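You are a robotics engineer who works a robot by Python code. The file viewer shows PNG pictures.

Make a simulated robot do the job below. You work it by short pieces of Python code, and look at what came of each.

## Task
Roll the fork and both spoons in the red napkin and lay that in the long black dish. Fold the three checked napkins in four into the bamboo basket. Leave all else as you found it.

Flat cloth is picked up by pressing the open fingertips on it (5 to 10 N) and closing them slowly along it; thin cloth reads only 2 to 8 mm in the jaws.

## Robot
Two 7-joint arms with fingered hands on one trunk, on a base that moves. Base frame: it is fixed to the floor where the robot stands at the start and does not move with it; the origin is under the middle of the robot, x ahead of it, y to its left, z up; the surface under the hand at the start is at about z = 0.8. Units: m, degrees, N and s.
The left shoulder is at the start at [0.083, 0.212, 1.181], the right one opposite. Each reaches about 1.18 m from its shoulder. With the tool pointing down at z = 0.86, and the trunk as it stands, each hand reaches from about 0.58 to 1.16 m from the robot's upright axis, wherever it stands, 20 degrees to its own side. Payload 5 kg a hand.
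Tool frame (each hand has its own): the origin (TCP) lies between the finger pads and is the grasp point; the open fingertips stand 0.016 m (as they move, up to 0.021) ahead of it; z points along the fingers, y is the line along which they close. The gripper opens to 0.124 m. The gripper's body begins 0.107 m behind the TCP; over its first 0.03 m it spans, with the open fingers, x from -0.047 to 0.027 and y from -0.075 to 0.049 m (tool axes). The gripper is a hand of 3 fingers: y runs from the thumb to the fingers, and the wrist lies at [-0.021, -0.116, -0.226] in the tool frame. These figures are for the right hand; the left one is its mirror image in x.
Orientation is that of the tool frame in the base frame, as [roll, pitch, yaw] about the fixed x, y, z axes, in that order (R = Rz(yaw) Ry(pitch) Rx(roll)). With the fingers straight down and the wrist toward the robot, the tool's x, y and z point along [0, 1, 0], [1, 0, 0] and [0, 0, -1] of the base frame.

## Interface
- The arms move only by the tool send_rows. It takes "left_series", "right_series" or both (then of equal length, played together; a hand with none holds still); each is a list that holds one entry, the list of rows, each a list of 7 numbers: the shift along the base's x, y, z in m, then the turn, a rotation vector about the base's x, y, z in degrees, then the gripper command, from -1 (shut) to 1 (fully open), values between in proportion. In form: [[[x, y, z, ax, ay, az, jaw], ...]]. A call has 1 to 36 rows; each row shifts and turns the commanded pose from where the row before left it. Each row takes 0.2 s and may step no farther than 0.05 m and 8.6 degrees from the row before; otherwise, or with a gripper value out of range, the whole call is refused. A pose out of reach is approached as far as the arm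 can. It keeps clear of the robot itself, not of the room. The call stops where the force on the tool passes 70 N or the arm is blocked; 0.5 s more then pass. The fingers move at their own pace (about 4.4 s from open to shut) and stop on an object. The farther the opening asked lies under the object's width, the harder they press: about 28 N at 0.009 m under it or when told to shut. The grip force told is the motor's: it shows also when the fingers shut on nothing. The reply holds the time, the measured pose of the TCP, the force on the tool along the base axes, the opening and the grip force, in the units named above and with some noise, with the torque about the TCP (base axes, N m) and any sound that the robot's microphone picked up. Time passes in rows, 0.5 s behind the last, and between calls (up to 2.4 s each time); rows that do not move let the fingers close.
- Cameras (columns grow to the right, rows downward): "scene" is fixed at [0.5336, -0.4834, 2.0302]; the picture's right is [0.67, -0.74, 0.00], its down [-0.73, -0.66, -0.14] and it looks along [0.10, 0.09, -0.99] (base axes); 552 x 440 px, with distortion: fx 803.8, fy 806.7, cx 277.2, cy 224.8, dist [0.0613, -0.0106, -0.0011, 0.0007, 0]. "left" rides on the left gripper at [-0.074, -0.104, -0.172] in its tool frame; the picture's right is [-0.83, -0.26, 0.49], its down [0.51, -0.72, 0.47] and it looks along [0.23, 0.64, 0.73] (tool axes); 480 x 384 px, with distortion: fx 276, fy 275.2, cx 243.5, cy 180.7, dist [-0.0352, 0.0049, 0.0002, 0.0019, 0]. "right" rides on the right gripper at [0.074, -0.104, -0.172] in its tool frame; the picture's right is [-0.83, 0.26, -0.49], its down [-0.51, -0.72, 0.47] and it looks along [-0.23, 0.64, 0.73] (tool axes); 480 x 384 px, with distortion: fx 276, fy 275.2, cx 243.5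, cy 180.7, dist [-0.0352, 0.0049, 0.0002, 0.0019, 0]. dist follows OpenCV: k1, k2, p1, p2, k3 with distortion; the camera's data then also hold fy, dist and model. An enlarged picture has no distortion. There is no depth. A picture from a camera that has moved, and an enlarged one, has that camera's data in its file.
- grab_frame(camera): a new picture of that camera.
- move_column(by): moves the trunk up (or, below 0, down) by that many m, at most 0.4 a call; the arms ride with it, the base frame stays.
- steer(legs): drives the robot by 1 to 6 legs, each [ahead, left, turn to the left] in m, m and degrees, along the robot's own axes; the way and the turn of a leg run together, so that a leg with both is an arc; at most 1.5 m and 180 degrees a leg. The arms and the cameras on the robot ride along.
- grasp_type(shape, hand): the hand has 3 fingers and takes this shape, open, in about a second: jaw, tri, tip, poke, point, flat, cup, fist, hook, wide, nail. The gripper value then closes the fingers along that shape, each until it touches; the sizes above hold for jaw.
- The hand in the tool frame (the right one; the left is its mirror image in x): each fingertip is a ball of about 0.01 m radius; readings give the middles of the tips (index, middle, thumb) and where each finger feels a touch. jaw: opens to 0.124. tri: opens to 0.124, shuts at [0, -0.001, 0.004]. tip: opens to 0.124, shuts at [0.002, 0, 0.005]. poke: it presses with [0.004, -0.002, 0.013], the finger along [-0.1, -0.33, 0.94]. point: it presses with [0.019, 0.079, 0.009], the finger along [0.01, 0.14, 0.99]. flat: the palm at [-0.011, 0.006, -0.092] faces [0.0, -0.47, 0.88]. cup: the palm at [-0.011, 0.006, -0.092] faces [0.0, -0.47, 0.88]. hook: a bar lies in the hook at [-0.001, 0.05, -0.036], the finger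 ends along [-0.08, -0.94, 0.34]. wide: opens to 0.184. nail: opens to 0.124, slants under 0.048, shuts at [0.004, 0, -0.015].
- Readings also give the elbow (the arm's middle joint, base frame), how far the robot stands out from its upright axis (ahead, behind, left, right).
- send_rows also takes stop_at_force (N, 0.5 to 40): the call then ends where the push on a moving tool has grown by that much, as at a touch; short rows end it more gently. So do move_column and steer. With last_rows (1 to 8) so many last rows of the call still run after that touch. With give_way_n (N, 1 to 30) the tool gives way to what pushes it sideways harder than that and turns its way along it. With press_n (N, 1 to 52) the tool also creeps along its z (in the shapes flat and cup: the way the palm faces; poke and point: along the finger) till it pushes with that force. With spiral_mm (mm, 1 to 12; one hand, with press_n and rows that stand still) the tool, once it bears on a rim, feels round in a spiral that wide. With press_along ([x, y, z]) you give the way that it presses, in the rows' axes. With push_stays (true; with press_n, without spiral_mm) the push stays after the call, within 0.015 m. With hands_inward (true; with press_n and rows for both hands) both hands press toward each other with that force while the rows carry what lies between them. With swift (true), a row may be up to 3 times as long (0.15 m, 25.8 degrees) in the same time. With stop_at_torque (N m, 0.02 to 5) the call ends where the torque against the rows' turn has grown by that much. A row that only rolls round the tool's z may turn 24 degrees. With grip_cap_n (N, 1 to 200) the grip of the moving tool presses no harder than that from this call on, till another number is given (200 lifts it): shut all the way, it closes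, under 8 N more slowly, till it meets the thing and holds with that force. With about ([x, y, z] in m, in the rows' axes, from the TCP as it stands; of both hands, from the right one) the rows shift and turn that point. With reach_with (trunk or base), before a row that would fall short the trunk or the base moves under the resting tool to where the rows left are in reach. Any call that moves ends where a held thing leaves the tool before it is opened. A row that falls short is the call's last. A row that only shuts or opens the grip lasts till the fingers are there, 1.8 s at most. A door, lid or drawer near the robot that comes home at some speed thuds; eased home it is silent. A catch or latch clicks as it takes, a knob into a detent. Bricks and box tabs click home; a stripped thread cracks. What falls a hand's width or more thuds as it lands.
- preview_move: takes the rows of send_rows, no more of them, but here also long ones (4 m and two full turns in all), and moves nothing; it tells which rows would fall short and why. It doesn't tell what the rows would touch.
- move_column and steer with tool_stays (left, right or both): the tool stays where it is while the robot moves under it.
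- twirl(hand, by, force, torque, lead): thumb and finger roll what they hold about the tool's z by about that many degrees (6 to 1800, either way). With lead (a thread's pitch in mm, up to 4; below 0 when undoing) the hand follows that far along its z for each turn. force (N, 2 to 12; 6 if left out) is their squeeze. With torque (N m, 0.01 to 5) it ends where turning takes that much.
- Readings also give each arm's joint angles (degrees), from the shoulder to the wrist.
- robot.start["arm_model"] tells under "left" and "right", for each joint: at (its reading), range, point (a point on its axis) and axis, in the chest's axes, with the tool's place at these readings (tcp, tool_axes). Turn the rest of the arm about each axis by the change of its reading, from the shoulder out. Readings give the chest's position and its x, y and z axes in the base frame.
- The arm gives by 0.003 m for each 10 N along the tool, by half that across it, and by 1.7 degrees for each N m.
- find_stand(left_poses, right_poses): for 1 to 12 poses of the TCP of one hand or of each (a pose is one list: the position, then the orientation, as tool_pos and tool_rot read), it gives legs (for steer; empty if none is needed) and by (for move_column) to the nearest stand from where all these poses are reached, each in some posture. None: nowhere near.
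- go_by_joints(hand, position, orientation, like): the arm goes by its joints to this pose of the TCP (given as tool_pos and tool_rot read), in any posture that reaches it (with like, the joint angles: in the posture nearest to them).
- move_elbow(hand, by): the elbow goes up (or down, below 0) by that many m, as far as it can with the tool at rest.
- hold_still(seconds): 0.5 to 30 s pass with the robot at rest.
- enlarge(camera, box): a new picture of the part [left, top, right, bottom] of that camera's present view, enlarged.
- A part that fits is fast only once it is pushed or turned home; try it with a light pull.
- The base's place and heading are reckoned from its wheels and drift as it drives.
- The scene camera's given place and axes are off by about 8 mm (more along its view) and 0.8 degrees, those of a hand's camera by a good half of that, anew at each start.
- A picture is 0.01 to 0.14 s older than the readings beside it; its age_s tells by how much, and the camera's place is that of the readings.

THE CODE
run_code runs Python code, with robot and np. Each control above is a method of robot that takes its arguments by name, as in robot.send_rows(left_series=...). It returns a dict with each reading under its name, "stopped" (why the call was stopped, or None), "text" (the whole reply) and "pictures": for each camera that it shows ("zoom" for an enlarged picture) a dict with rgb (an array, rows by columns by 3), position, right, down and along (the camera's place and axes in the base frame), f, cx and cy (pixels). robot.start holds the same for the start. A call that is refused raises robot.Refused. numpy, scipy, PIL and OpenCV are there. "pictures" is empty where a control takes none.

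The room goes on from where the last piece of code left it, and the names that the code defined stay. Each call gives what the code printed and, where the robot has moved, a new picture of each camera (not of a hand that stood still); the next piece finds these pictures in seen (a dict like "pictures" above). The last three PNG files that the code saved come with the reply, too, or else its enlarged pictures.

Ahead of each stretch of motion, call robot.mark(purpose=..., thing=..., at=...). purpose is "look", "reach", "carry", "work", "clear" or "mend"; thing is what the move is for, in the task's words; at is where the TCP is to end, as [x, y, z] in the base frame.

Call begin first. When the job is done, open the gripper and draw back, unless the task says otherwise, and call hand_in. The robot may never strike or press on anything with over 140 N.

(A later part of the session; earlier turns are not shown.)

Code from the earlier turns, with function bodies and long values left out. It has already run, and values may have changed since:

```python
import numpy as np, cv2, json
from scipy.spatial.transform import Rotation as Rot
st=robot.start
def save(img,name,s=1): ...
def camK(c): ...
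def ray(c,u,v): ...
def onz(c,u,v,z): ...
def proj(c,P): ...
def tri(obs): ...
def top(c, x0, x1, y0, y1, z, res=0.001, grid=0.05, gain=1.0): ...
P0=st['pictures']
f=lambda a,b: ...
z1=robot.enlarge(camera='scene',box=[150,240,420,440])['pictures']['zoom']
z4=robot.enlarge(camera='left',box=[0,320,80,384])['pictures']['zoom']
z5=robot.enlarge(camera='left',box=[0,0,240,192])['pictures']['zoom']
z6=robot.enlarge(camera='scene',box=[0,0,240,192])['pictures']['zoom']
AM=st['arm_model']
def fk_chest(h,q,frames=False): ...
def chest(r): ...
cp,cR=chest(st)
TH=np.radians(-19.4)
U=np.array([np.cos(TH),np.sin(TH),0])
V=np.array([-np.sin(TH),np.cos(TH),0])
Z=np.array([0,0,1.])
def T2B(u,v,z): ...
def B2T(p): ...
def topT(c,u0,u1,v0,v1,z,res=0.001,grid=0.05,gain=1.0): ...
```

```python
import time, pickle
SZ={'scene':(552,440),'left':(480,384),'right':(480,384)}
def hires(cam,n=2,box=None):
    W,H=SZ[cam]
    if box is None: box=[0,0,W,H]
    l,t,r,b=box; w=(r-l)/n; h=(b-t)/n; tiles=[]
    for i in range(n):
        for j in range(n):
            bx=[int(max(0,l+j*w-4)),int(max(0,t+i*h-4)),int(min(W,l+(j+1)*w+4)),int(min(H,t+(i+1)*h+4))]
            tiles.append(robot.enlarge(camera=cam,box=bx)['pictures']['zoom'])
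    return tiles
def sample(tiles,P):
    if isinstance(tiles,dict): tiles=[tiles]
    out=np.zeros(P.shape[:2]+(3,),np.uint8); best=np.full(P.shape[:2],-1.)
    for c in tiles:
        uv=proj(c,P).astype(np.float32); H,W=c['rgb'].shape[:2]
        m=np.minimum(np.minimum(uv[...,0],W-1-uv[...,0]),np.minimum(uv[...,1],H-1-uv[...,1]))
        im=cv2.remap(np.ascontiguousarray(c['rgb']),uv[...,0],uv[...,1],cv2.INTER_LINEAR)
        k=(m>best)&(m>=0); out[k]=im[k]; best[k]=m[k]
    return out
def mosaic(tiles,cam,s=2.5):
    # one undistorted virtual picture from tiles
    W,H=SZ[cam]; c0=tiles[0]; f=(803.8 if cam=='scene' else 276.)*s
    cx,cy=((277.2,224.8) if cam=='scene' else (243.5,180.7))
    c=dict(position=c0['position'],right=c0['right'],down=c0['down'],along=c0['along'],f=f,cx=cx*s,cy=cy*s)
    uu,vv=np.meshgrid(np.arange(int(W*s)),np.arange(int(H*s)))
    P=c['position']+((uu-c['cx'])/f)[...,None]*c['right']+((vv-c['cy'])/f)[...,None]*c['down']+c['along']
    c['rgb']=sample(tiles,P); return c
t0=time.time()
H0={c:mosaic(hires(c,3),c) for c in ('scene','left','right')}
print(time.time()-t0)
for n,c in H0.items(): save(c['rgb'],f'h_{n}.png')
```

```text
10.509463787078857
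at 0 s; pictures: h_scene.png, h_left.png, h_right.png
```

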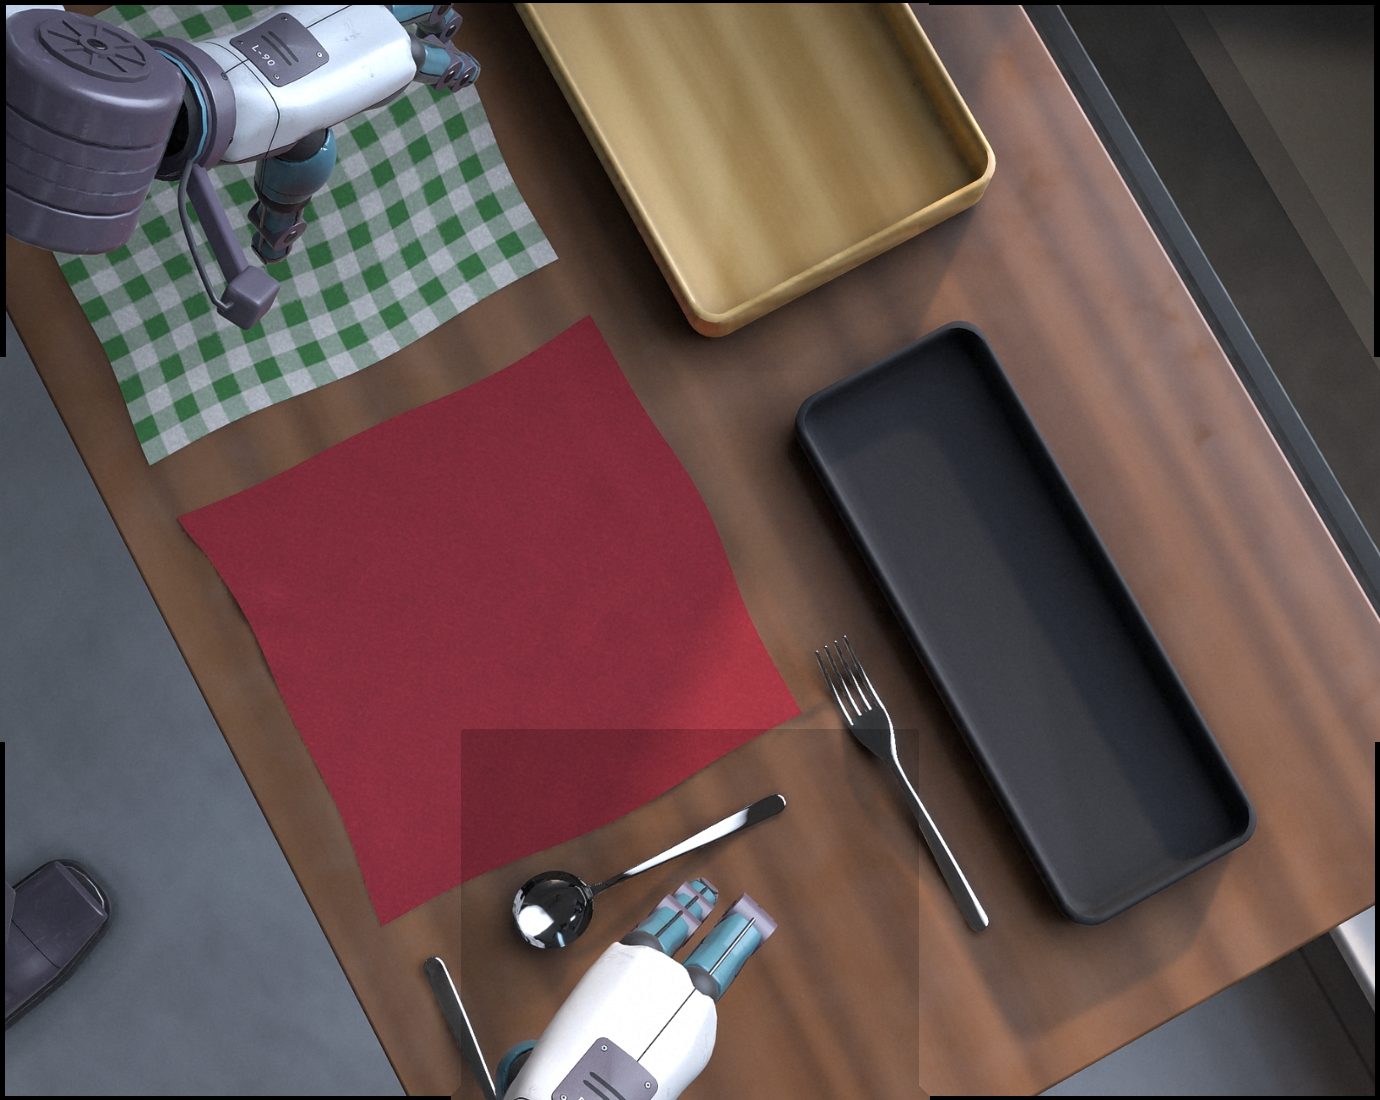

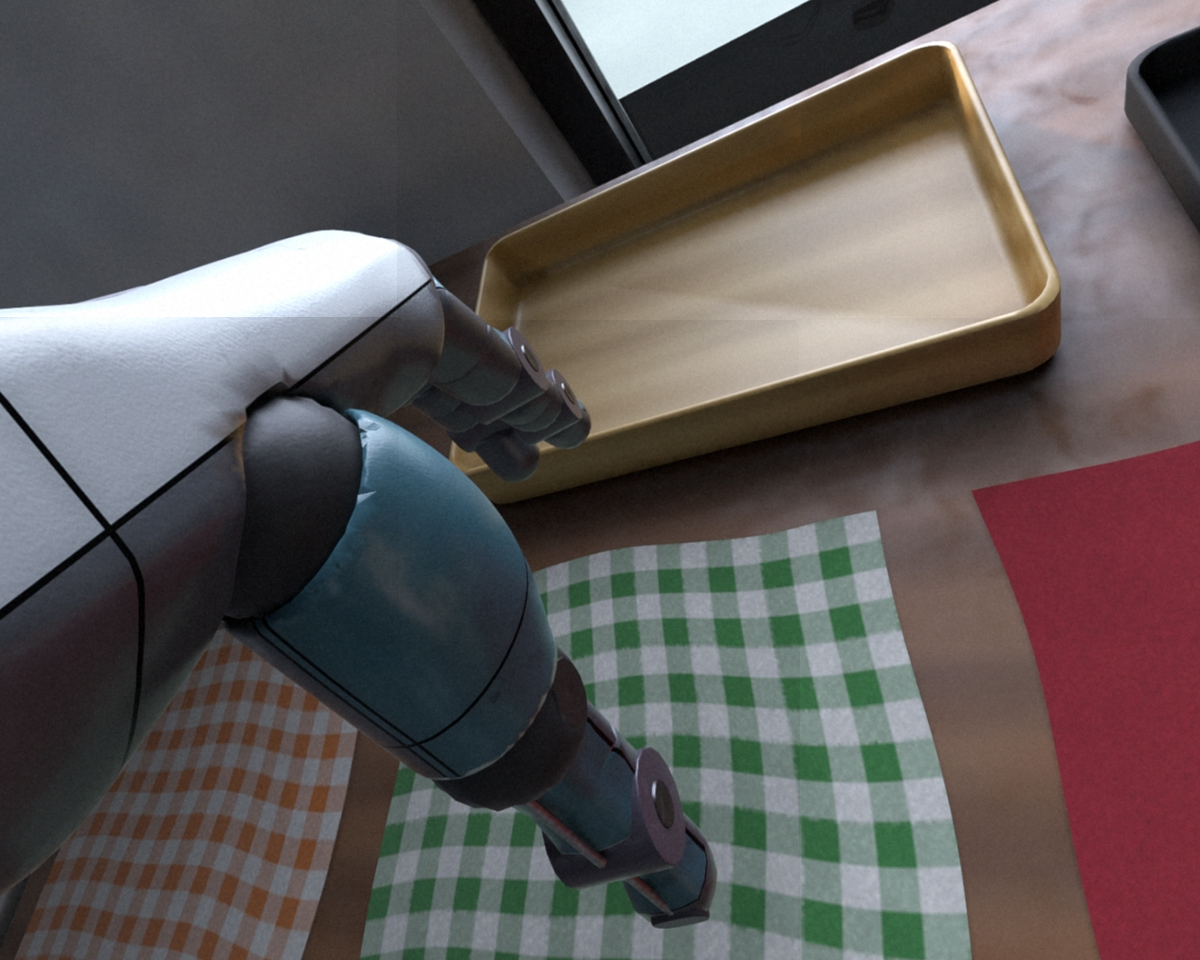

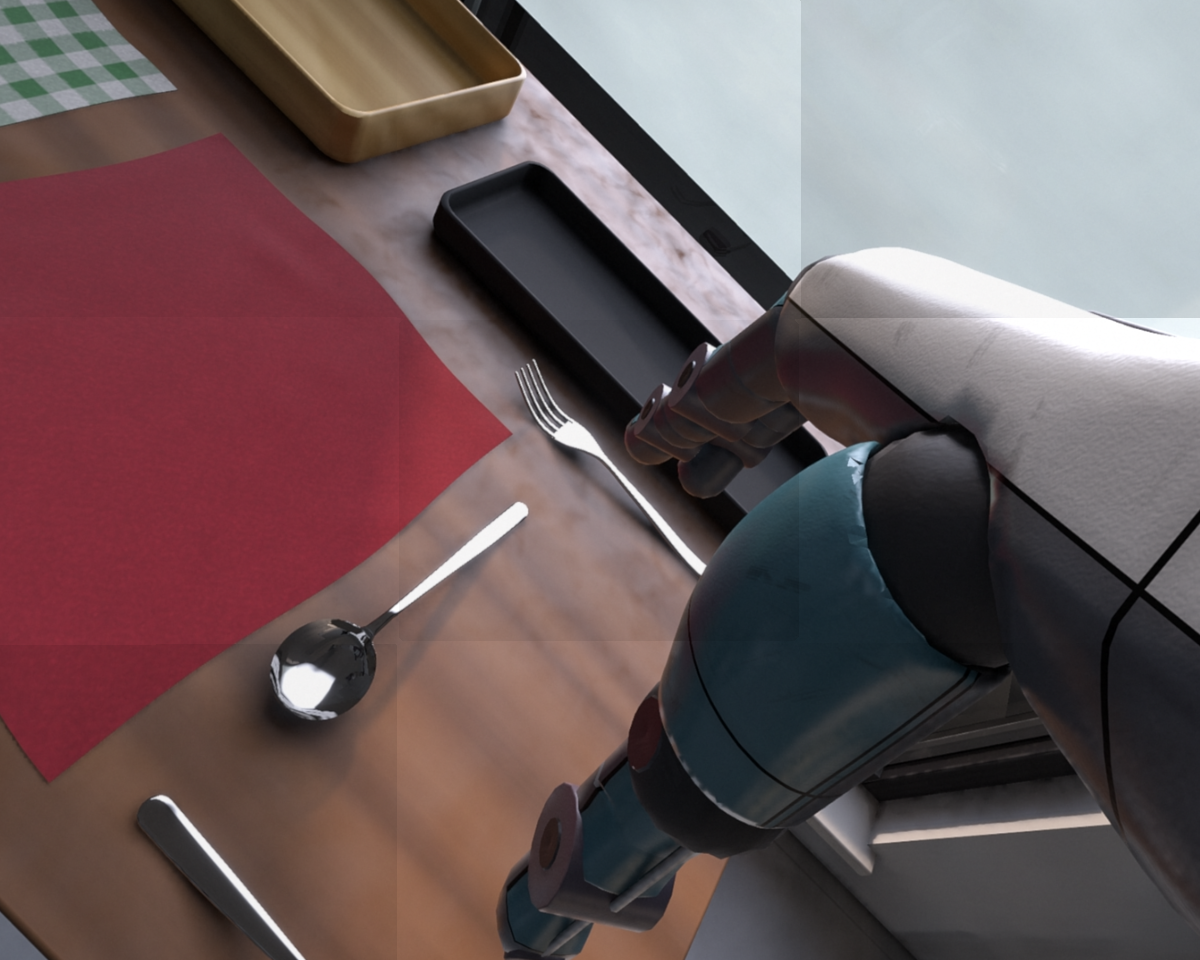

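```python
from scipy.optimize import least_squares
def Rtool(yaw=0,tilt=0,lean=0):
    # yaw: turn of closing line (thumb->fingers) from table +u, to the left; tilt>0: hand body leans toward fingers' side
    R0=np.array([V,U,-Z]).T
    return Rot.from_rotvec(Z*np.radians(yaw)).as_matrix()@Rot.from_rotvec(V*np.radians(tilt)).as_matrix()@Rot.from_rotvec(U*np.radians(lean)).as_matrix()@R0
def rpy(R): return Rot.from_matrix(R).as_euler('xyz',degrees=True)
def pose6(p,R): return [float(x) for x in list(p)+list(rpy(R))]
def rel(p,R,su,sv,hd=0):
    # pose as seen from the present stand (origin, heading 0) if robot stood at table (su,sv), heading TH+hd
    Rh=Rot.from_rotvec(Z*(TH+np.radians(hd))).as_matrix()
    return Rh.T@(p-T2B(su,sv,0)),Rh.T@R
Rp=[(T2B(.795,-.32,.82),Rtool()),(T2B(.495,-.39,.82),Rtool()),(T2B(.63,-.297,.82),Rtool(90)),(T2B(.5,-.23,.82),Rtool()),(T2B(.745,-.23,.82),Rtool()),(T2B(.68,-.12,.82),Rtool()),(T2B(.91,-.275,.84),Rtool()),(T2B(.95,-.275,.93),Rtool()),(T2B(.80,-.23,.84),Rtool(0,40))]
Lp=[(T2B(.5,-.01,.82),Rtool()),(T2B(.745,-.01,.82),Rtool()),(T2B(.80,-.01,.84),Rtool(0,40))]
for su,sv in [(0,-.12),(-.1,-.12),(-.15,-.12),(-.2,-.12),(-.15,0)]:
    t0=time.time()
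    r=robot.find_stand(left_poses=[pose6(*rel(p,R,su,sv)) for p,R in Lp],right_poses=[pose6(*rel(p,R,su,sv)) for p,R in Rp])
    print(su,sv,{k:v for k,v in r.items() if k not in('pictures',)},time.time()-t0)
r=robot.find_stand(left_poses=[pose6(p,R) for p,R in Lp],right_poses=[pose6(p,R) for p,R in Rp]); print(r)
```

```text
0 -0.12 {'stopped': None, 'text': 'legs: [[0.15, 0.225, 0.0], [0.0, 0.0, -15.0]]\nby: 0.1', 'legs': [[0.15, 0.225, 0.0], [0.0, 0.0, -15.0]], 'by': 0.1} 0.253709077835083
-0.1 -0.12 {'stopped': None, 'text': 'legs: [[0.15, 0.0, 0.0]]\nby: 0.1', 'legs': [[0.15, 0.0, 0.0]], 'by': 0.1} 0.27218174934387207
-0.15 -0.12 {'stopped': None, 'text': 'legs: [[0.3, 0.225, 0.0], [0.0, 0.0, -15.0]]\nby: 0.1', 'legs': [[0.3, 0.225, 0.0], [0.0, 0.0, -15.0]], 'by': 0.1} 0.27868008613586426
-0.2 -0.12 {'stopped': None, 'text': 'legs: [[0.3, -0.225, 0.0]]\nby: 0.1', 'legs': [[0.3, -0.225, 0.0]], 'by': 0.1} 0.2634255886077881
-0.15 0 {'stopped': None, 'text': 'legs: [[0.375, 0.225, 0.0]]\nby: 0.1', 'legs': [[0.375, 0.225, 0.0]], 'by': 0.1} 0.25803256034851074
{'stopped': None, 'text': 'legs: [[0.15, 0.075, 0.0], [0.0, 0.0, -30.0]]\nby: 0.1', 'legs': [[0.15, 0.075, 0.0], [0.0, 0.0, -30.0]], 'by': 0.1, 'pictures': {}}
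at 0 s; pictures: scene
```

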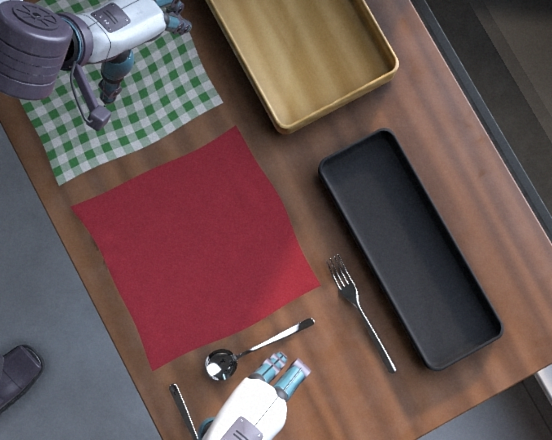

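```python
def ik(h,p,R,cp,cR,q0,iters=60,center=0.0):
    rng=np.array(AM[h]['range']); q=np.array(q0,float)
    pc=cR.T@(p-cp); Rc=cR.T@R
    for it in range(iters):
        P,Rt,pts,axs=fk_chest(h,q,True)
        e=np.r_[pc-P,0.3*Rot.from_matrix(Rc@Rt.T).as_rotvec()]
        if np.linalg.norm(e)<3e-4 and (center==0 or it>25): break
        J=np.r_[np.cross(axs,P-pts).T,0.3*axs.T]
        act=np.ones(7,bool)
        for _ in range(3):
            Ja=J*act; Ji=Ja.T@np.linalg.inv(Ja@Ja.T+1e-4*np.eye(6)); dq=Ji@e
            if center and it<25:
                g=-((q-rng.mean(1))/(np.diff(rng)[:,0]/2))**5
                dq=dq+center*(np.eye(7)-Ji@Ja)@(g*act)
            bad=((q<=rng[:,0]+1e-6)&(dq<0))|((q>=rng[:,1]-1e-6)&(dq>0))
            if not bad.any(): break
            act&=~bad
        dq=np.degrees(dq); m=np.abs(dq).max()
        if m>15: dq*=15/m
        q=np.clip(q+dq,rng[:,0],rng[:,1])
    mg=np.minimum(q-rng[:,0],rng[:,1]-q)
    return q,np.linalg.norm(e),mg,cp+cR@pts[3]
rs=np.random.RandomState(0)
def bestik(h,p,R,cp,cR,n=6):
    rng=np.array(AM[h]['range']); best=None
    for k in range(n):
        q0=[60,60,-40,100,30,0,0] if k==0 else rs.uniform(rng[:,0],rng[:,1])*0.7+0.3*rng.mean(1)
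        q,e,mg,el=ik(h,p,R,cp,cR,q0,center=0.5)
        sc=mg.min() if e<2e-3 else -1000*e
        if best is None or sc>best[0]: best=(sc,q,el)
    return best
for su,sv in [(0,-.12),(-.12,-.12)]:
    print(su,sv)
    for h,PS in (('right',Rp+[(T2B(.63,-.297,.82),Rtool(-90))]),('left',Lp)):
        for p,R in PS:
            pp,RR=rel(p,R,su,sv); sc,q,el=bestik(h,pp,RR,cp,cR)
            r=robot.find_stand(**{h+'_poses':[pose6(pp,RR)]})
            print(h,B2T(p).round(2),rpy(RR).round(0),round(sc,1),q.round(0),el.round(2),r['legs'],r['by'])
```

```text
0 -0.12
right [ 0.8  -0.32  0.82] [180.   0.  90.] 34.2 [ 76.  42. -46. 106.  34. -81.  45.] [ 0.36 -0.51  0.93] [] 0.0
right [ 0.49 -0.39  0.82] [180.   0.  90.] -16.3 [ 27.  36.   1. 144.  28. -97.  28.] [ 0.09 -0.49  0.79] [] 0.1
right [ 0.63 -0.3   0.82] [180.   0. 180.] 34.5 [ 76.  53. -49. 110.  93. -74. -46.] [ 0.32 -0.58  0.98] [] 0.0
right [ 0.5  -0.23  0.82] [180.   0.  90.] -12.6 [-46. 136.  51. 144.  34. -77. 114.] [ 0.44 -0.52  1.24] [] 0.1
right [ 0.74 -0.23  0.82] [180.   0.  90.] 26.0 [ 75.  36. -49. 113.  28. -89.  52.] [ 0.38 -0.47  0.91] [] 0.1
right [ 0.68 -0.12  0.82] [180.   0.  90.] 24.3 [ 94.  34. -77. 118.  32. -91.  77.] [ 0.46 -0.45  1.  ] [] 0.0
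right [ 0.91 -0.27  0.84] [180.   0.  90.] 40.8 [ 92.  34. -58.  86.  39. -74.  44.] [ 0.45 -0.45  0.99] [] 0.0
right [ 0.95 -0.28  0.93] [180.   0.  90.] 36.9 [ 99.  30. -57.  80.  43. -78.  39.] [ 0.49 -0.43  1.04] [] -0.1
right [ 0.8  -0.23  0.84] [-140.    0.   90.] 31.2 [ 118.   29.  -96.   73.  -88.   84. -136.] [ 0.52 -0.41  1.15] [[0.0, 0.0, 15.0]] 0.0
right [ 0.63 -0.3   0.82] [180.   0.   0.] 0.0 [ -49.  147.   61.  114.   81. -101.  170.] [ 0.5  -0.45  1.23] [] 0.1
left [ 0.5  -0.01  0.82] [180.   0.  90.] -12.6 [  63.   45.  -53.  144.   22. -103.   67.] [0.29 0.53 0.88] [] 0.1
left [ 0.74 -0.01  0.82] [180.   0.  90.] 31.0 [102.  45. -84. 113.  40. -75.  72.] [0.43 0.53 1.07] [] 0.0
left [ 0.8  -0.01  0.84] [-140.    0.   90.] 25.7 [112.  29. -86.  73.  85. -89.  44.] [0.51 0.41 1.11] [[0.075, 0.0, 0.0]] 0.0
-0.12 -0.12
right [ 0.8  -0.32  0.82] [180.   0.  90.] 42.3 [ 87.  35. -52.  85.  38. -73.  38.] [ 0.43 -0.46  0.97] [] 0.0
right [ 0.49 -0.39  0.82] [180.   0.  90.] 12.6 [-28. 120.  33. 131.  36. -51.  93.] [ 0.32 -0.62  1.28] [] 0.0
right [ 0.63 -0.3   0.82] [180.   0. 180.] 52.5 [110.  49. -90.  89. -65.  60. 119.] [ 0.42 -0.55  1.12] [] 0.0
right [ 0.5  -0.23  0.82] [180.   0.  90.] 13.2 [ 69.  42. -50. 131.  26. -96.  61.] [ 0.33 -0.51  0.9 ] [] 0.0
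right [ 0.74 -0.23  0.82] [180.   0.  90.] 39.1 [ 92.  34. -64.  93.  37. -76.  53.] [ 0.45 -0.45  0.99] [] -0.1
right [ 0.68 -0.12  0.82] [180.   0.  90.] 30.4 [ 117.   30. -101.  100. -134.   69.  -97.] [ 0.51 -0.42  1.14] [] 0.0
right [ 0.91 -0.27  0.84] [180.   0.  90.] 42.5 [ 96.  20. -50.  58.  36. -67.  28.] [ 0.51 -0.35  1.01] [[0.075, 0.0, 0.0]] -0.1
right [ 0.95 -0.28  0.93] [180.   0.  90.] 41.4 [111.  18. -66.  47.  52. -64.  28.] [ 0.54 -0.33  1.11] [[0.15, 0.0, 0.0]] 0.0
right [ 0.8  -0.23  0.84] [-140.    0.   90.] 23.9 [112.  10. -77.  33.  77. -91.  22.] [ 0.55 -0.26  1.11] [[0.15, 0.0, 0.0]] -0.1
right [ 0.63 -0.3   0.82] [180.   0.   0.] 10.1 [ 124.   30. -110.   95.   75. -105.  155.] [ 0.51 -0.42  1.19] [] 0.1
left [ 0.5  -0.01  0.82] [180.   0.  90.] 13.3 [ 94.  50. -79. 131.  34. -85.  79.] [0.38 0.56 1.03] [] 0.0
left [ 0.74 -0.01  0.82] [180.   0.  90.] 42.9 [ 98.  36. -73.  93.  41. -72.  58.] [0.46 0.47 1.03] [] 0.0
left [ 0.8  -0.01  0.84] [-140.    0.   90.] 22.5 [110.  10. -72.  33.  72. -92.  22.] [0.55 0.26 1.1 ] [[0.15, 0.0, 0.0]] -0.1
at 0 s; pictures: scene
```

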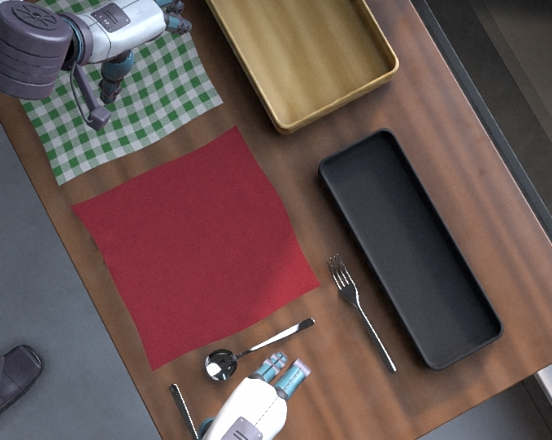

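```python
STATE={'r':st}; FR=[('start',H0)]
def show(r,hs=('left','right')):
    STATE['r']=r
    print('t',r['time_s'],'stopped:',r['stopped'],'base',r['robot x, y, heading'],'chest',r['chest position'])
    for h in hs:
        R=Rot.from_euler('xyz',r[h+'_tool_rot'],degrees=True).as_matrix()
        y=B2T(R[:,1]);z=B2T(R[:,2]); yaw=np.degrees(np.arctan2(y[1],y[0]))
        print(' ',h,'T',B2T(r[h+'_tool_pos']).round(4),'yaw %.1f'%yaw,'z',z.round(2),'F',B2T(r[h+'_force']).round(1),'w',r[h+'_grip_width'],'gf',r[h+'_finger_force'],'q',np.round(r[h+'_joint angles']).astype(int),'el',B2T(r[h+'_elbow']).round(2))
    known=('time_s','left_','right_','trunk','robot x','stands','chest')
    for ln in r['text'].split('\n'):
        if not ln.startswith(known) or 'touch' in ln or 'feel' in ln: print('  |',ln)
    return r
def cur(h):
    r=STATE['r']; return np.array(r[h+'_tool_pos'],float),Rot.from_euler('xyz',r[h+'_tool_rot'],degrees=True).as_matrix()
def leg_to(su,sv,hd=0):
    x,y,a=STATE['r']['robot x, y, heading']; d=(T2B(su,sv,0)[:2]-[x,y]); da=np.degrees(TH)+hd-a
    m=np.radians(a+da/2); Rm=np.array([[np.cos(m),np.sin(m)],[-np.sin(m),np.cos(m)]])
    k=np.sinc(np.radians(da)/2/np.pi); l=Rm@d/k
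    return [float(l[0]),float(l[1]),float(da)]
lg=leg_to(-0.12,-0.14); print(lg)
robot.mark(purpose='reach',thing='fork and spoons',at=[float(x) for x in T2B(0.33,-0.67,1.0)])
r=show(robot.steer(legs=[lg],tool_stays='left'))
print(r['text'])
```

```text
[-0.14067994363987546, -0.11850000953859213, -19.5]
t 4.4 stopped: None base [-0.1587, -0.0923, -19.3] chest [-0.096, -0.1114, 1.1918]
  left T [0.6889 0.1335 0.9429] yaw 19.2 z [-0.   -0.01 -1.  ] F [ 0.1  0.1 -0.1] w 0.1238 gf 0.1 q [106  52 -71 106  48 -85  69] el [0.27 0.43 1.11]
  right T [ 0.3309 -0.6626  0.997 ] yaw 0.3 z [ 0.    0.01 -1.  ] F [0.1 0.1 0. ] w 0.1238 gf 0.0 q [ 40 146 -48 135  34   2  90] el [-0.07 -0.64  1.56]
time_s: 4.4
left_tool_pos: [0.6941, -0.1029, 0.9429]
left_tool_rot: [-179.6, 0.3, 89.8]
left_force: [0.1, 0.1, -0.1]
left_ft_torque: [-0.03, 0.02, -0.02]
left_grip_width: 0.1238
left_finger_force: 0.1
left_shape: jaw
left_fingertips: [[-0.0087, 0.0711, 0.0037], [0.0161, 0.0721, 0.0044], [-0.0007, -0.072, 0.0023]]
left_joint angles: [105.6, 52.5, -71.0, 105.9, 48.5, -85.4, 69.0]
left_elbow: [0.4, 0.3199, 1.1071]
right_tool_pos: [0.092, -0.7349, 0.997]
right_tool_rot: [179.8, -0.4, 70.9]
right_force: [0.1, 0.1, 0.0]
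right_ft_torque: [-0.01, 0.01, 0.0]
right_grip_width: 0.1238
right_finger_force: 0.0
right_shape: jaw
right_fingertips: [[0.0087, 0.0707, 0.0039], [-0.0168, 0.0723, 0.0053], [-0.0002, -0.0723, 0.0025]]
right_joint angles: [39.9, 145.7, -47.8, 134.7, 33.6, 2.5, 90.2]
right_elbow: [-0.2771, -0.5819, 1.5601]
trunk travel left (down, up): [-0.375, 0.188]
robot x, y, heading: [-0.1587, -0.0923, -19.3]
stands out: [0.9, 0.28, 0.66, 0.62]
chest position: [-0.096, -0.1114, 1.1918]
chest axes: [[0.8077, -0.281, -0.5184], [0.3285, 0.9445, -0.0002], [0.4897, -0.1701, 0.8551]]
at 4 s; pictures: scene, right, left
```

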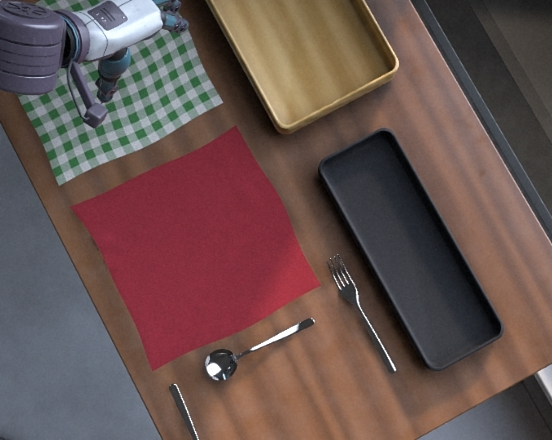

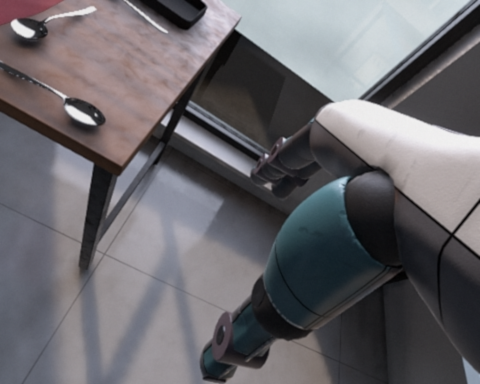

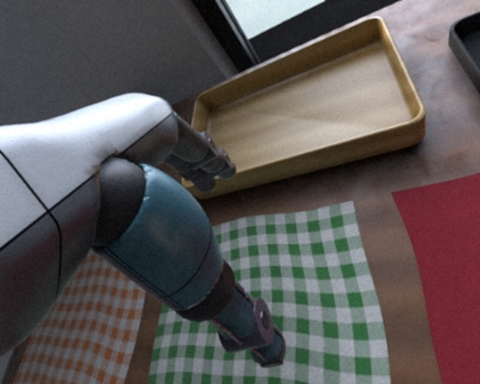

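```python
H1={'scene':mosaic(hires('scene',3),'scene'),'left':mosaic(hires('left',3),'left')}
zr=robot.enlarge(camera='right',box=[0,0,240,192])['pictures']['zoom']
H1['right']=mosaic(hires('right',3,[0,0,250,200]),'right',5)
FR.append(('s1',H1))
save(H1['right']['rgb'][:1000,:1300],'a.png')
save(topT(H1['left'],0.5,1.15,-0.2,0.7,0.805),'b.png')
save(topT(H1['right'],0.4,1.15,-0.6,-0.1,0.805,res=0.0007),'c.png')
```

```text
at 4 s; pictures: a.png, b.png, c.png
```

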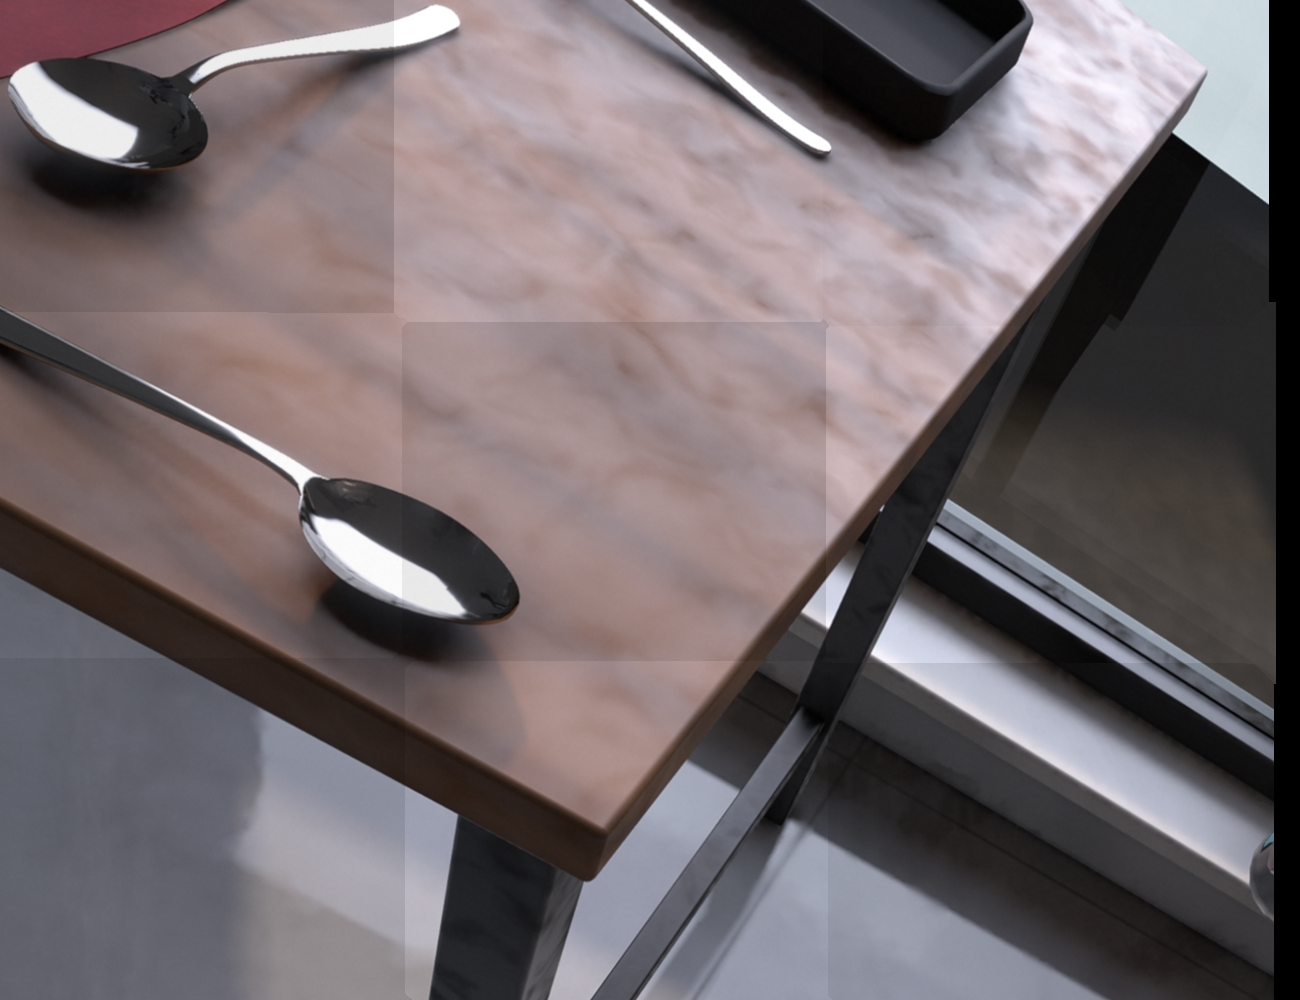

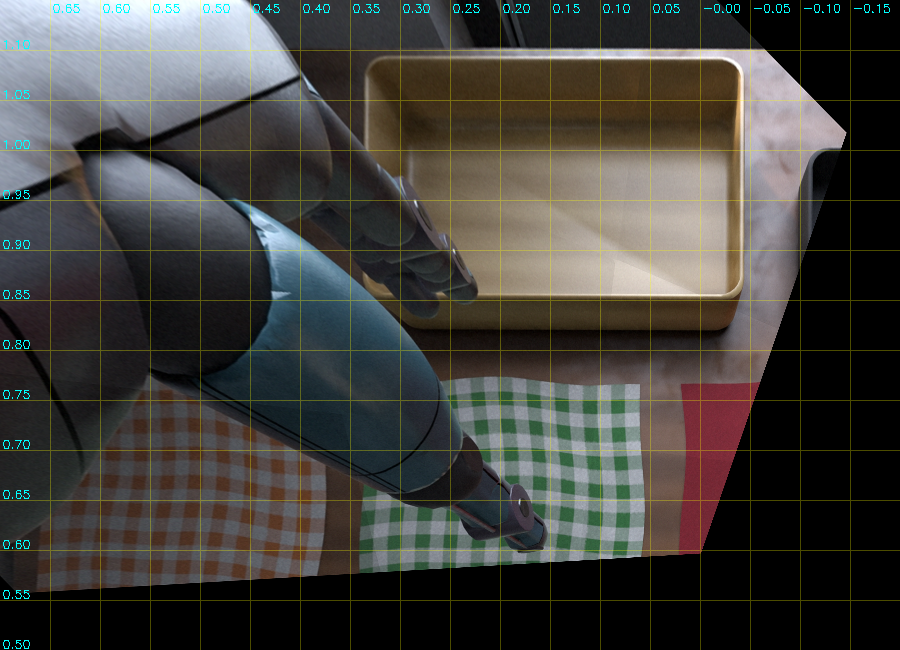

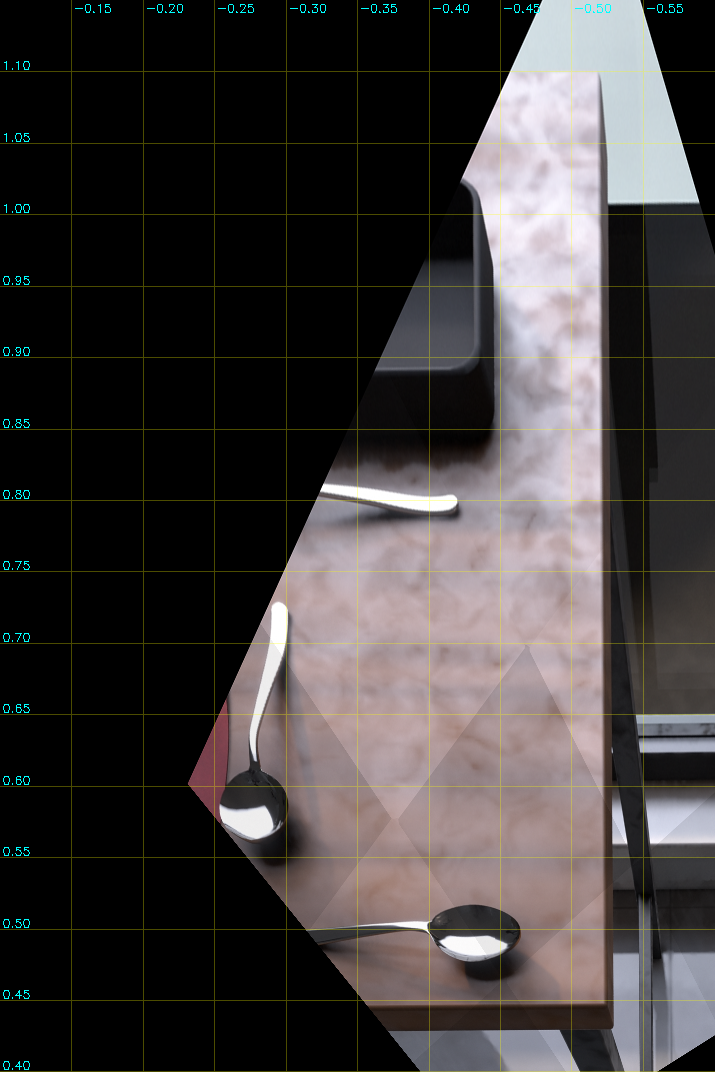

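```python
def adj(c,d,frame='base'):
    # d: 3 shift (m), 3 rotation (rad); frame 'cam' -> in the camera's own axes
    R=np.array([c['right'],c['down'],c['along']],float); c2=dict(c)
    t,w=np.array(d[:3]),np.array(d[3:6])
    if frame=='cam': t=R.T@t; w=R.T@w
    Q=Rot.from_rotvec(w).as_matrix()
    c2['position']=np.array(c['position'])+t
    c2['right'],c2['down'],c2['along']=Q@R[0],Q@R[1],Q@R[2]
    return c2
def drift(c,d):
    Q=Rot.from_rotvec([0,0,d[2]]).as_matrix(); c2=dict(c)
    c2['position']=Q@c['position']+[d[0],d[1],0]
    for k in('right','down','along'): c2[k]=Q@c[k]
    return c2
OBS={'A':dict(S=(591,315),L0=(972,490),R0=(221,133)),'B':dict(S=(558,258),L0=(876,510),R0=(177,90)),
'C':dict(S=(802,713),R0=(512,434)),'D':dict(S=(381,927),R0=(49,783)),
'E1':dict(S=(816,650),R0=(516,372)),'E4':dict(S=(845,636),R0=(534,359)),
'F':dict(S=(785,800),R0=(527,507),R1=(455,17)),'G':dict(S=(984,929),R1=(830,152)),
'H':dict(S=(591,893),R0=(367,632),R1=(175,86)),'I':dict(S=(430,958),R0=(148,798)),
'K1':dict(S=(711,320),L0=(1053,302),R0=(354,116)),'K2':dict(S=(992,167),L0=(947,43),R0=(524,76))}
def cams(x):
    return dict(S=adj(H0['scene'],x[:6],'cam'),L0=adj(H0['left'],x[6:12],'cam'),R0=adj(H0['right'],x[12:18],'cam'),R1=drift(adj(H1['right'],x[12:18],'cam'),x[18:21]))
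keys=list(OBS)
def res(x):
    C=cams(x); out=[]; X=x[22:].reshape(-1,3)
    for k,P in zip(keys,X):
        for c,uv in OBS[k].items(): out+=list((proj(C[c],P)-uv)/(3 if k[0] in 'KHFGI' else 1.5))
        if k in 'ABCD': out.append((P[2]-x[21])/0.0007)
    sg=np.r_[[.005,.005,.01],[.01]*3,[.004]*3,[.006]*3,[.004]*3,[.006]*3,[.004,.004,.005]]
    return np.r_[out,x[:21]/sg]
C=cams(np.zeros(21))
x0=np.r_[np.zeros(21),0.805,np.concatenate([onz(C['S'],*OBS[k]['S'],0.81) for k in keys])]
sol=least_squares(res,x0,x_scale=0.01); x=sol.x; XC=x.copy()
print(x[:21].round(4),x[21],sol.cost)
for k,P in zip(keys,x[22:].reshape(-1,3)): print(k,B2T(P).round(4))
C=cams(x)
cov=np.linalg.inv(sol.jac.T@sol.jac); print(np.sqrt(np.diag(cov))[:25].round(4))
ims=[topT(c,0.43,0.85,-0.53,-0.2,x[21]-0.002,res=0.0005,grid=0.02) for c in (C['S'],C['R0'],C['R1'])]
save(np.concatenate(ims,1),'a.png')
```

```text
[ 0.0022  0.0033  0.0012 -0.013   0.008   0.001  -0.0016  0.0002 -0.0007
 -0.0031 -0.0025 -0.0052 -0.0012 -0.0013  0.001  -0.0026  0.0033  0.0055
  0.0004 -0.0018 -0.0009] 0.8050266295838717 5.762168204411442
A [0.7659 0.0183 0.805 ]
B [0.7653 0.0597 0.805 ]
C [ 0.7618 -0.2621  0.805 ]
D [ 0.4784 -0.2538  0.805 ]
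E1 [ 0.786  -0.2337  0.8244]
E4 [ 0.8052 -0.2343  0.8258]
F [ 0.7272 -0.3037  0.8074]
G [ 0.7947 -0.4272  0.8091]
H [ 0.5984 -0.2951  0.8211]
I [ 0.496  -0.284   0.8095]
K1 [ 0.8245 -0.0293  0.8454]
K2 [ 1.0201 -0.0296  0.8472]
[0.0046 0.0046 0.0076 0.0042 0.0044 0.0045 0.0033 0.0031 0.0035 0.0055
 0.0057 0.0052 0.0031 0.0033 0.0032 0.0047 0.0049 0.0041 0.0032 0.0026
 0.0041 0.0055 0.0041 0.0033 0.0055]
at 4 s; pictures: a.png
```

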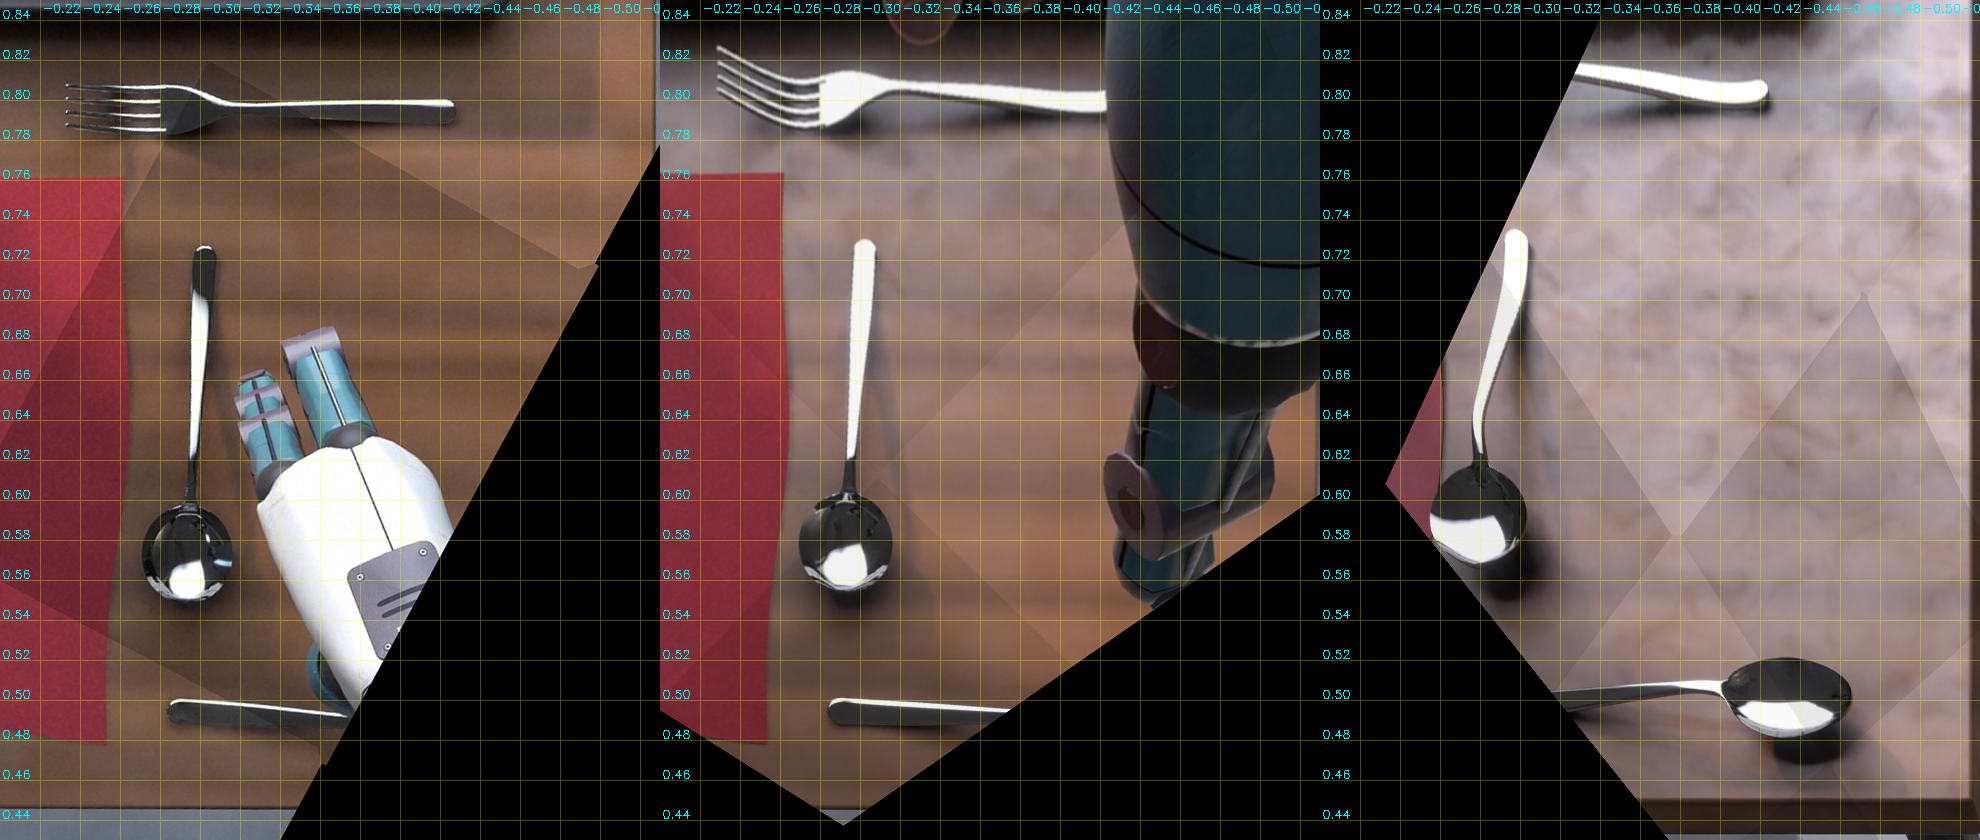

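```python
from scipy.spatial.transform import Slerp
def jw(w): return float(np.clip(w/0.124*2-1,-1,1))
def dense(wps,blend=0.04,ds=0.001):
    # wps: list of (p,R). returns dense p, R along a corner-smoothed path; s = length measure (m, 1 deg = 5.5 mm)
    P=np.array([w[0] for w in wps],float); Q=Rot.from_matrix(np.array([w[1] for w in wps]))
    seg=[max(np.linalg.norm(P[i+1]-P[i]),np.degrees((Q[i+1]*Q[i].inv()).magnitude())*0.0055,1e-5) for i in range(len(P)-1)]
    s=np.r_[0,np.cumsum(seg)]; n=max(3,int(s[-1]/ds)+1); t=np.linspace(0,s[-1],n)
    p=np.stack([np.interp(t,s,P[:,k]) for k in range(3)],1); q=Slerp(s,Q)(np.clip(t,0,s[-1])).as_quat()
    for i in range(1,n):
        if q[i]@q[i-1]<0: q[i]*=-1
    X=np.c_[p,q]; Y=X.copy(); k=int(blend/ds/2)
    if k>0:
        cs=np.r_[np.zeros((1,7)),np.cumsum(X,0)]
        for i in range(n):
            m=min(k,i,n-1-i); Y[i]=(cs[i+m+1]-cs[i-m])/(2*m+1)
    return Y,s[-1]
def ease(n,a=1.5,b=2.0):
    w=np.minimum(1,np.minimum((np.arange(n)+1)/(a+1),(n-np.arange(n))/(b+1))); return np.cumsum(w)/w.sum()
def nrows(L,step,a=1.5,b=2.0):
    n=1
    while np.diff(np.r_[0,ease(n,a,b)]).max()*L>step: n+=1
    return n
def mkrows(Y,n,jaw,a=1.5,b=2.0):
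    fr=np.r_[0,ease(n,a,b)]*(len(Y)-1); X=np.stack([np.interp(fr,np.arange(len(Y)),Y[:,k]) for k in range(7)],1)
    Q=Rot.from_quat(X[:,3:]); rows=[]
    for i in range(n):
        j=jaw((i+1)/n) if callable(jaw) else jaw
        rows.append([float(x) for x in np.r_[X[i+1,:3]-X[i,:3],np.degrees((Q[i+1]*Q[i].inv()).as_rotvec()),j]])
    return rows
JAW={'left':1.0,'right':1.0}
def plan(left=None,right=None,jl=None,jr=None,step=0.04,blend=0.05,n=None,a=1.5,b=2.0):
    D={}
    for h,w in (('left',left),('right',right)):
        if w is not None: D[h]=dense([cur(h)]+list(w),blend)
    N=max([nrows(d[1],step,a,b) for d in D.values()]+[n or 1])
    J={'left':JAW['left'] if jl is None else jl,'right':JAW['right'] if jr is None else jr}
    return {h+'_series':[mkrows(D[h][0],N,J[h],a,b)] for h in D}
def prev(ser):
    r=robot.preview_move(**ser); print('preview',[len(v[0]) for v in ser.values()],r['text']); return r
LOG=[]
def go(ser,quiet=False,**kw):
    t0=time.time(); r=robot.send_rows(**ser,**kw)
    for k,v in ser.items(): JAW[k.split('_')[0]]=v[0][-1][6]
    LOG.append(r); STATE['r']=r
    if not quiet: show(r,[k.split('_')[0] for k in ser]); print('  wall %.0f s'%(time.time()-t0))
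    return r
def W(u,v,z,yaw=0,tilt=0,lean=0): return (T2B(u,v,z),Rtool(yaw,tilt,lean))
def mark(purpose,thing,w): robot.mark(purpose=purpose,thing=thing,at=[float(x) for x in (w[0] if isinstance(w,tuple) else w)])
ser=plan(right=[W(.62,-.43,.97),W(.793,-.333,.885)],jr=jw(0.03),step=0.035)
prev(ser)
ser2=plan(right=[W(.62,-.43,.97),W(.793,-.333,.885),W(.793,-.333,.82),W(.793,-.333,.88),W(.67,-.12,.86),W(.67,-.12,.825),W(.67,-.12,.88),W(.635,-.297,.88,86),W(.635,-.297,.82,86)],jr=jw(0.03),step=0.1)
prev(ser2);
```

```text
preview [19] every row is in reach
right fingertips at the last pose, as now bent (base frame): [[0.706, -0.593, 0.881], [0.699, -0.617, 0.88], [0.568, -0.554, 0.883]]
preview [18] right hand would fall short: row 11 (row 11: joint 1, 2 at its end (1 is at the shoulder); short by 0.056 m and 0.0 degrees; another posture of the arm reaches the last pose; with reach_with the robot looks for a place from which the rows are in reach)
right fingertips at the last pose, as now bent (base frame): [[0.52, -0.423, 0.816], [0.543, -0.432, 0.815], [0.471, -0.557, 0.818]]
at 4 s; pictures: scene
```

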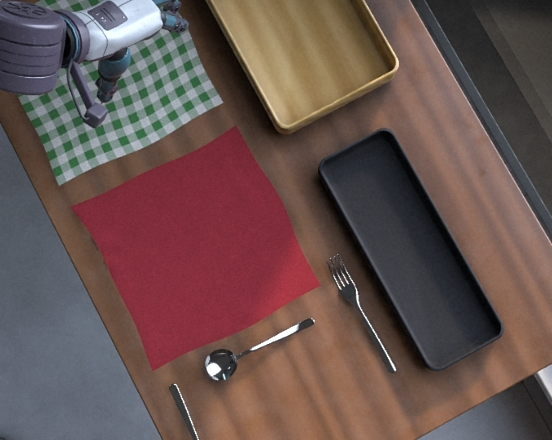

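```python
cp,cR=chest(STATE['r'])
p,R=W(.785,-.335,.93)
q1,e,mg,el=ik('right',p,R,cp,cR,[95,38,-65,85,42,-73,45])
print(q1.round(1),e,B2T(el).round(2))
q0=np.array(STATE['r']['right_joint angles'])
for a in np.linspace(0,1,11):
    P,Rt,pts,axs=fk_chest('right',q0+(q1-q0)*a,True)
    print(round(a,1),B2T(cp+cR@P).round(3),B2T(cR@Rt[:,2]).round(2),B2T(cp+cR@pts[3]).round(2))
```

```text
[100.   39.7 -61.1  89.3  47.9 -76.9  43.4] 0.00010251875202632848 [ 0.33 -0.63  1.06]
0.0 [ 0.331 -0.663  0.998] [ 0.  0. -1.] [-0.07 -0.64  1.56]
0.1 [ 0.375 -0.704  0.985] [ 0.12 -0.01 -0.99] [-0.09 -0.71  1.5 ]
0.2 [ 0.418 -0.734  0.964] [ 0.21 -0.02 -0.98] [-0.1  -0.76  1.42]
0.3 [ 0.464 -0.749  0.938] [ 0.25 -0.02 -0.97] [-0.09 -0.8   1.34]
0.4 [ 0.515 -0.746  0.909] [ 0.27 -0.01 -0.96] [-0.06 -0.82  1.26]
0.5 [ 0.569 -0.722  0.883] [ 0.26  0.01 -0.97] [-0.01 -0.83  1.19]
0.6 [ 0.625 -0.677  0.865] [ 0.23  0.03 -0.97] [ 0.05 -0.82  1.13]
0.7 [ 0.68  -0.612  0.859] [ 0.18  0.05 -0.98] [ 0.12 -0.79  1.08]
0.8 [ 0.728 -0.53   0.867] [ 0.13  0.06 -0.99] [ 0.19 -0.75  1.06]
0.9 [ 0.765 -0.436  0.892] [ 0.06  0.04 -1.  ] [ 0.27 -0.7   1.05]
1.0 [ 0.785 -0.335  0.93 ] [-0. -0. -1.] [ 0.33 -0.63  1.06]
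at 4 s; pictures: none, as the robot has not moved
```

```python
m=mosaic(hires('right',2),'right',2)
save(np.clip(m['rgb']*1.6,0,255),'a.png')
save(topT(m,-0.5,2.0,-2.5,0.2,0.0,res=0.003,grid=0.25,gain=1.6),'b.png')
```

```text
at 4 s; pictures: a.png, b.png
```

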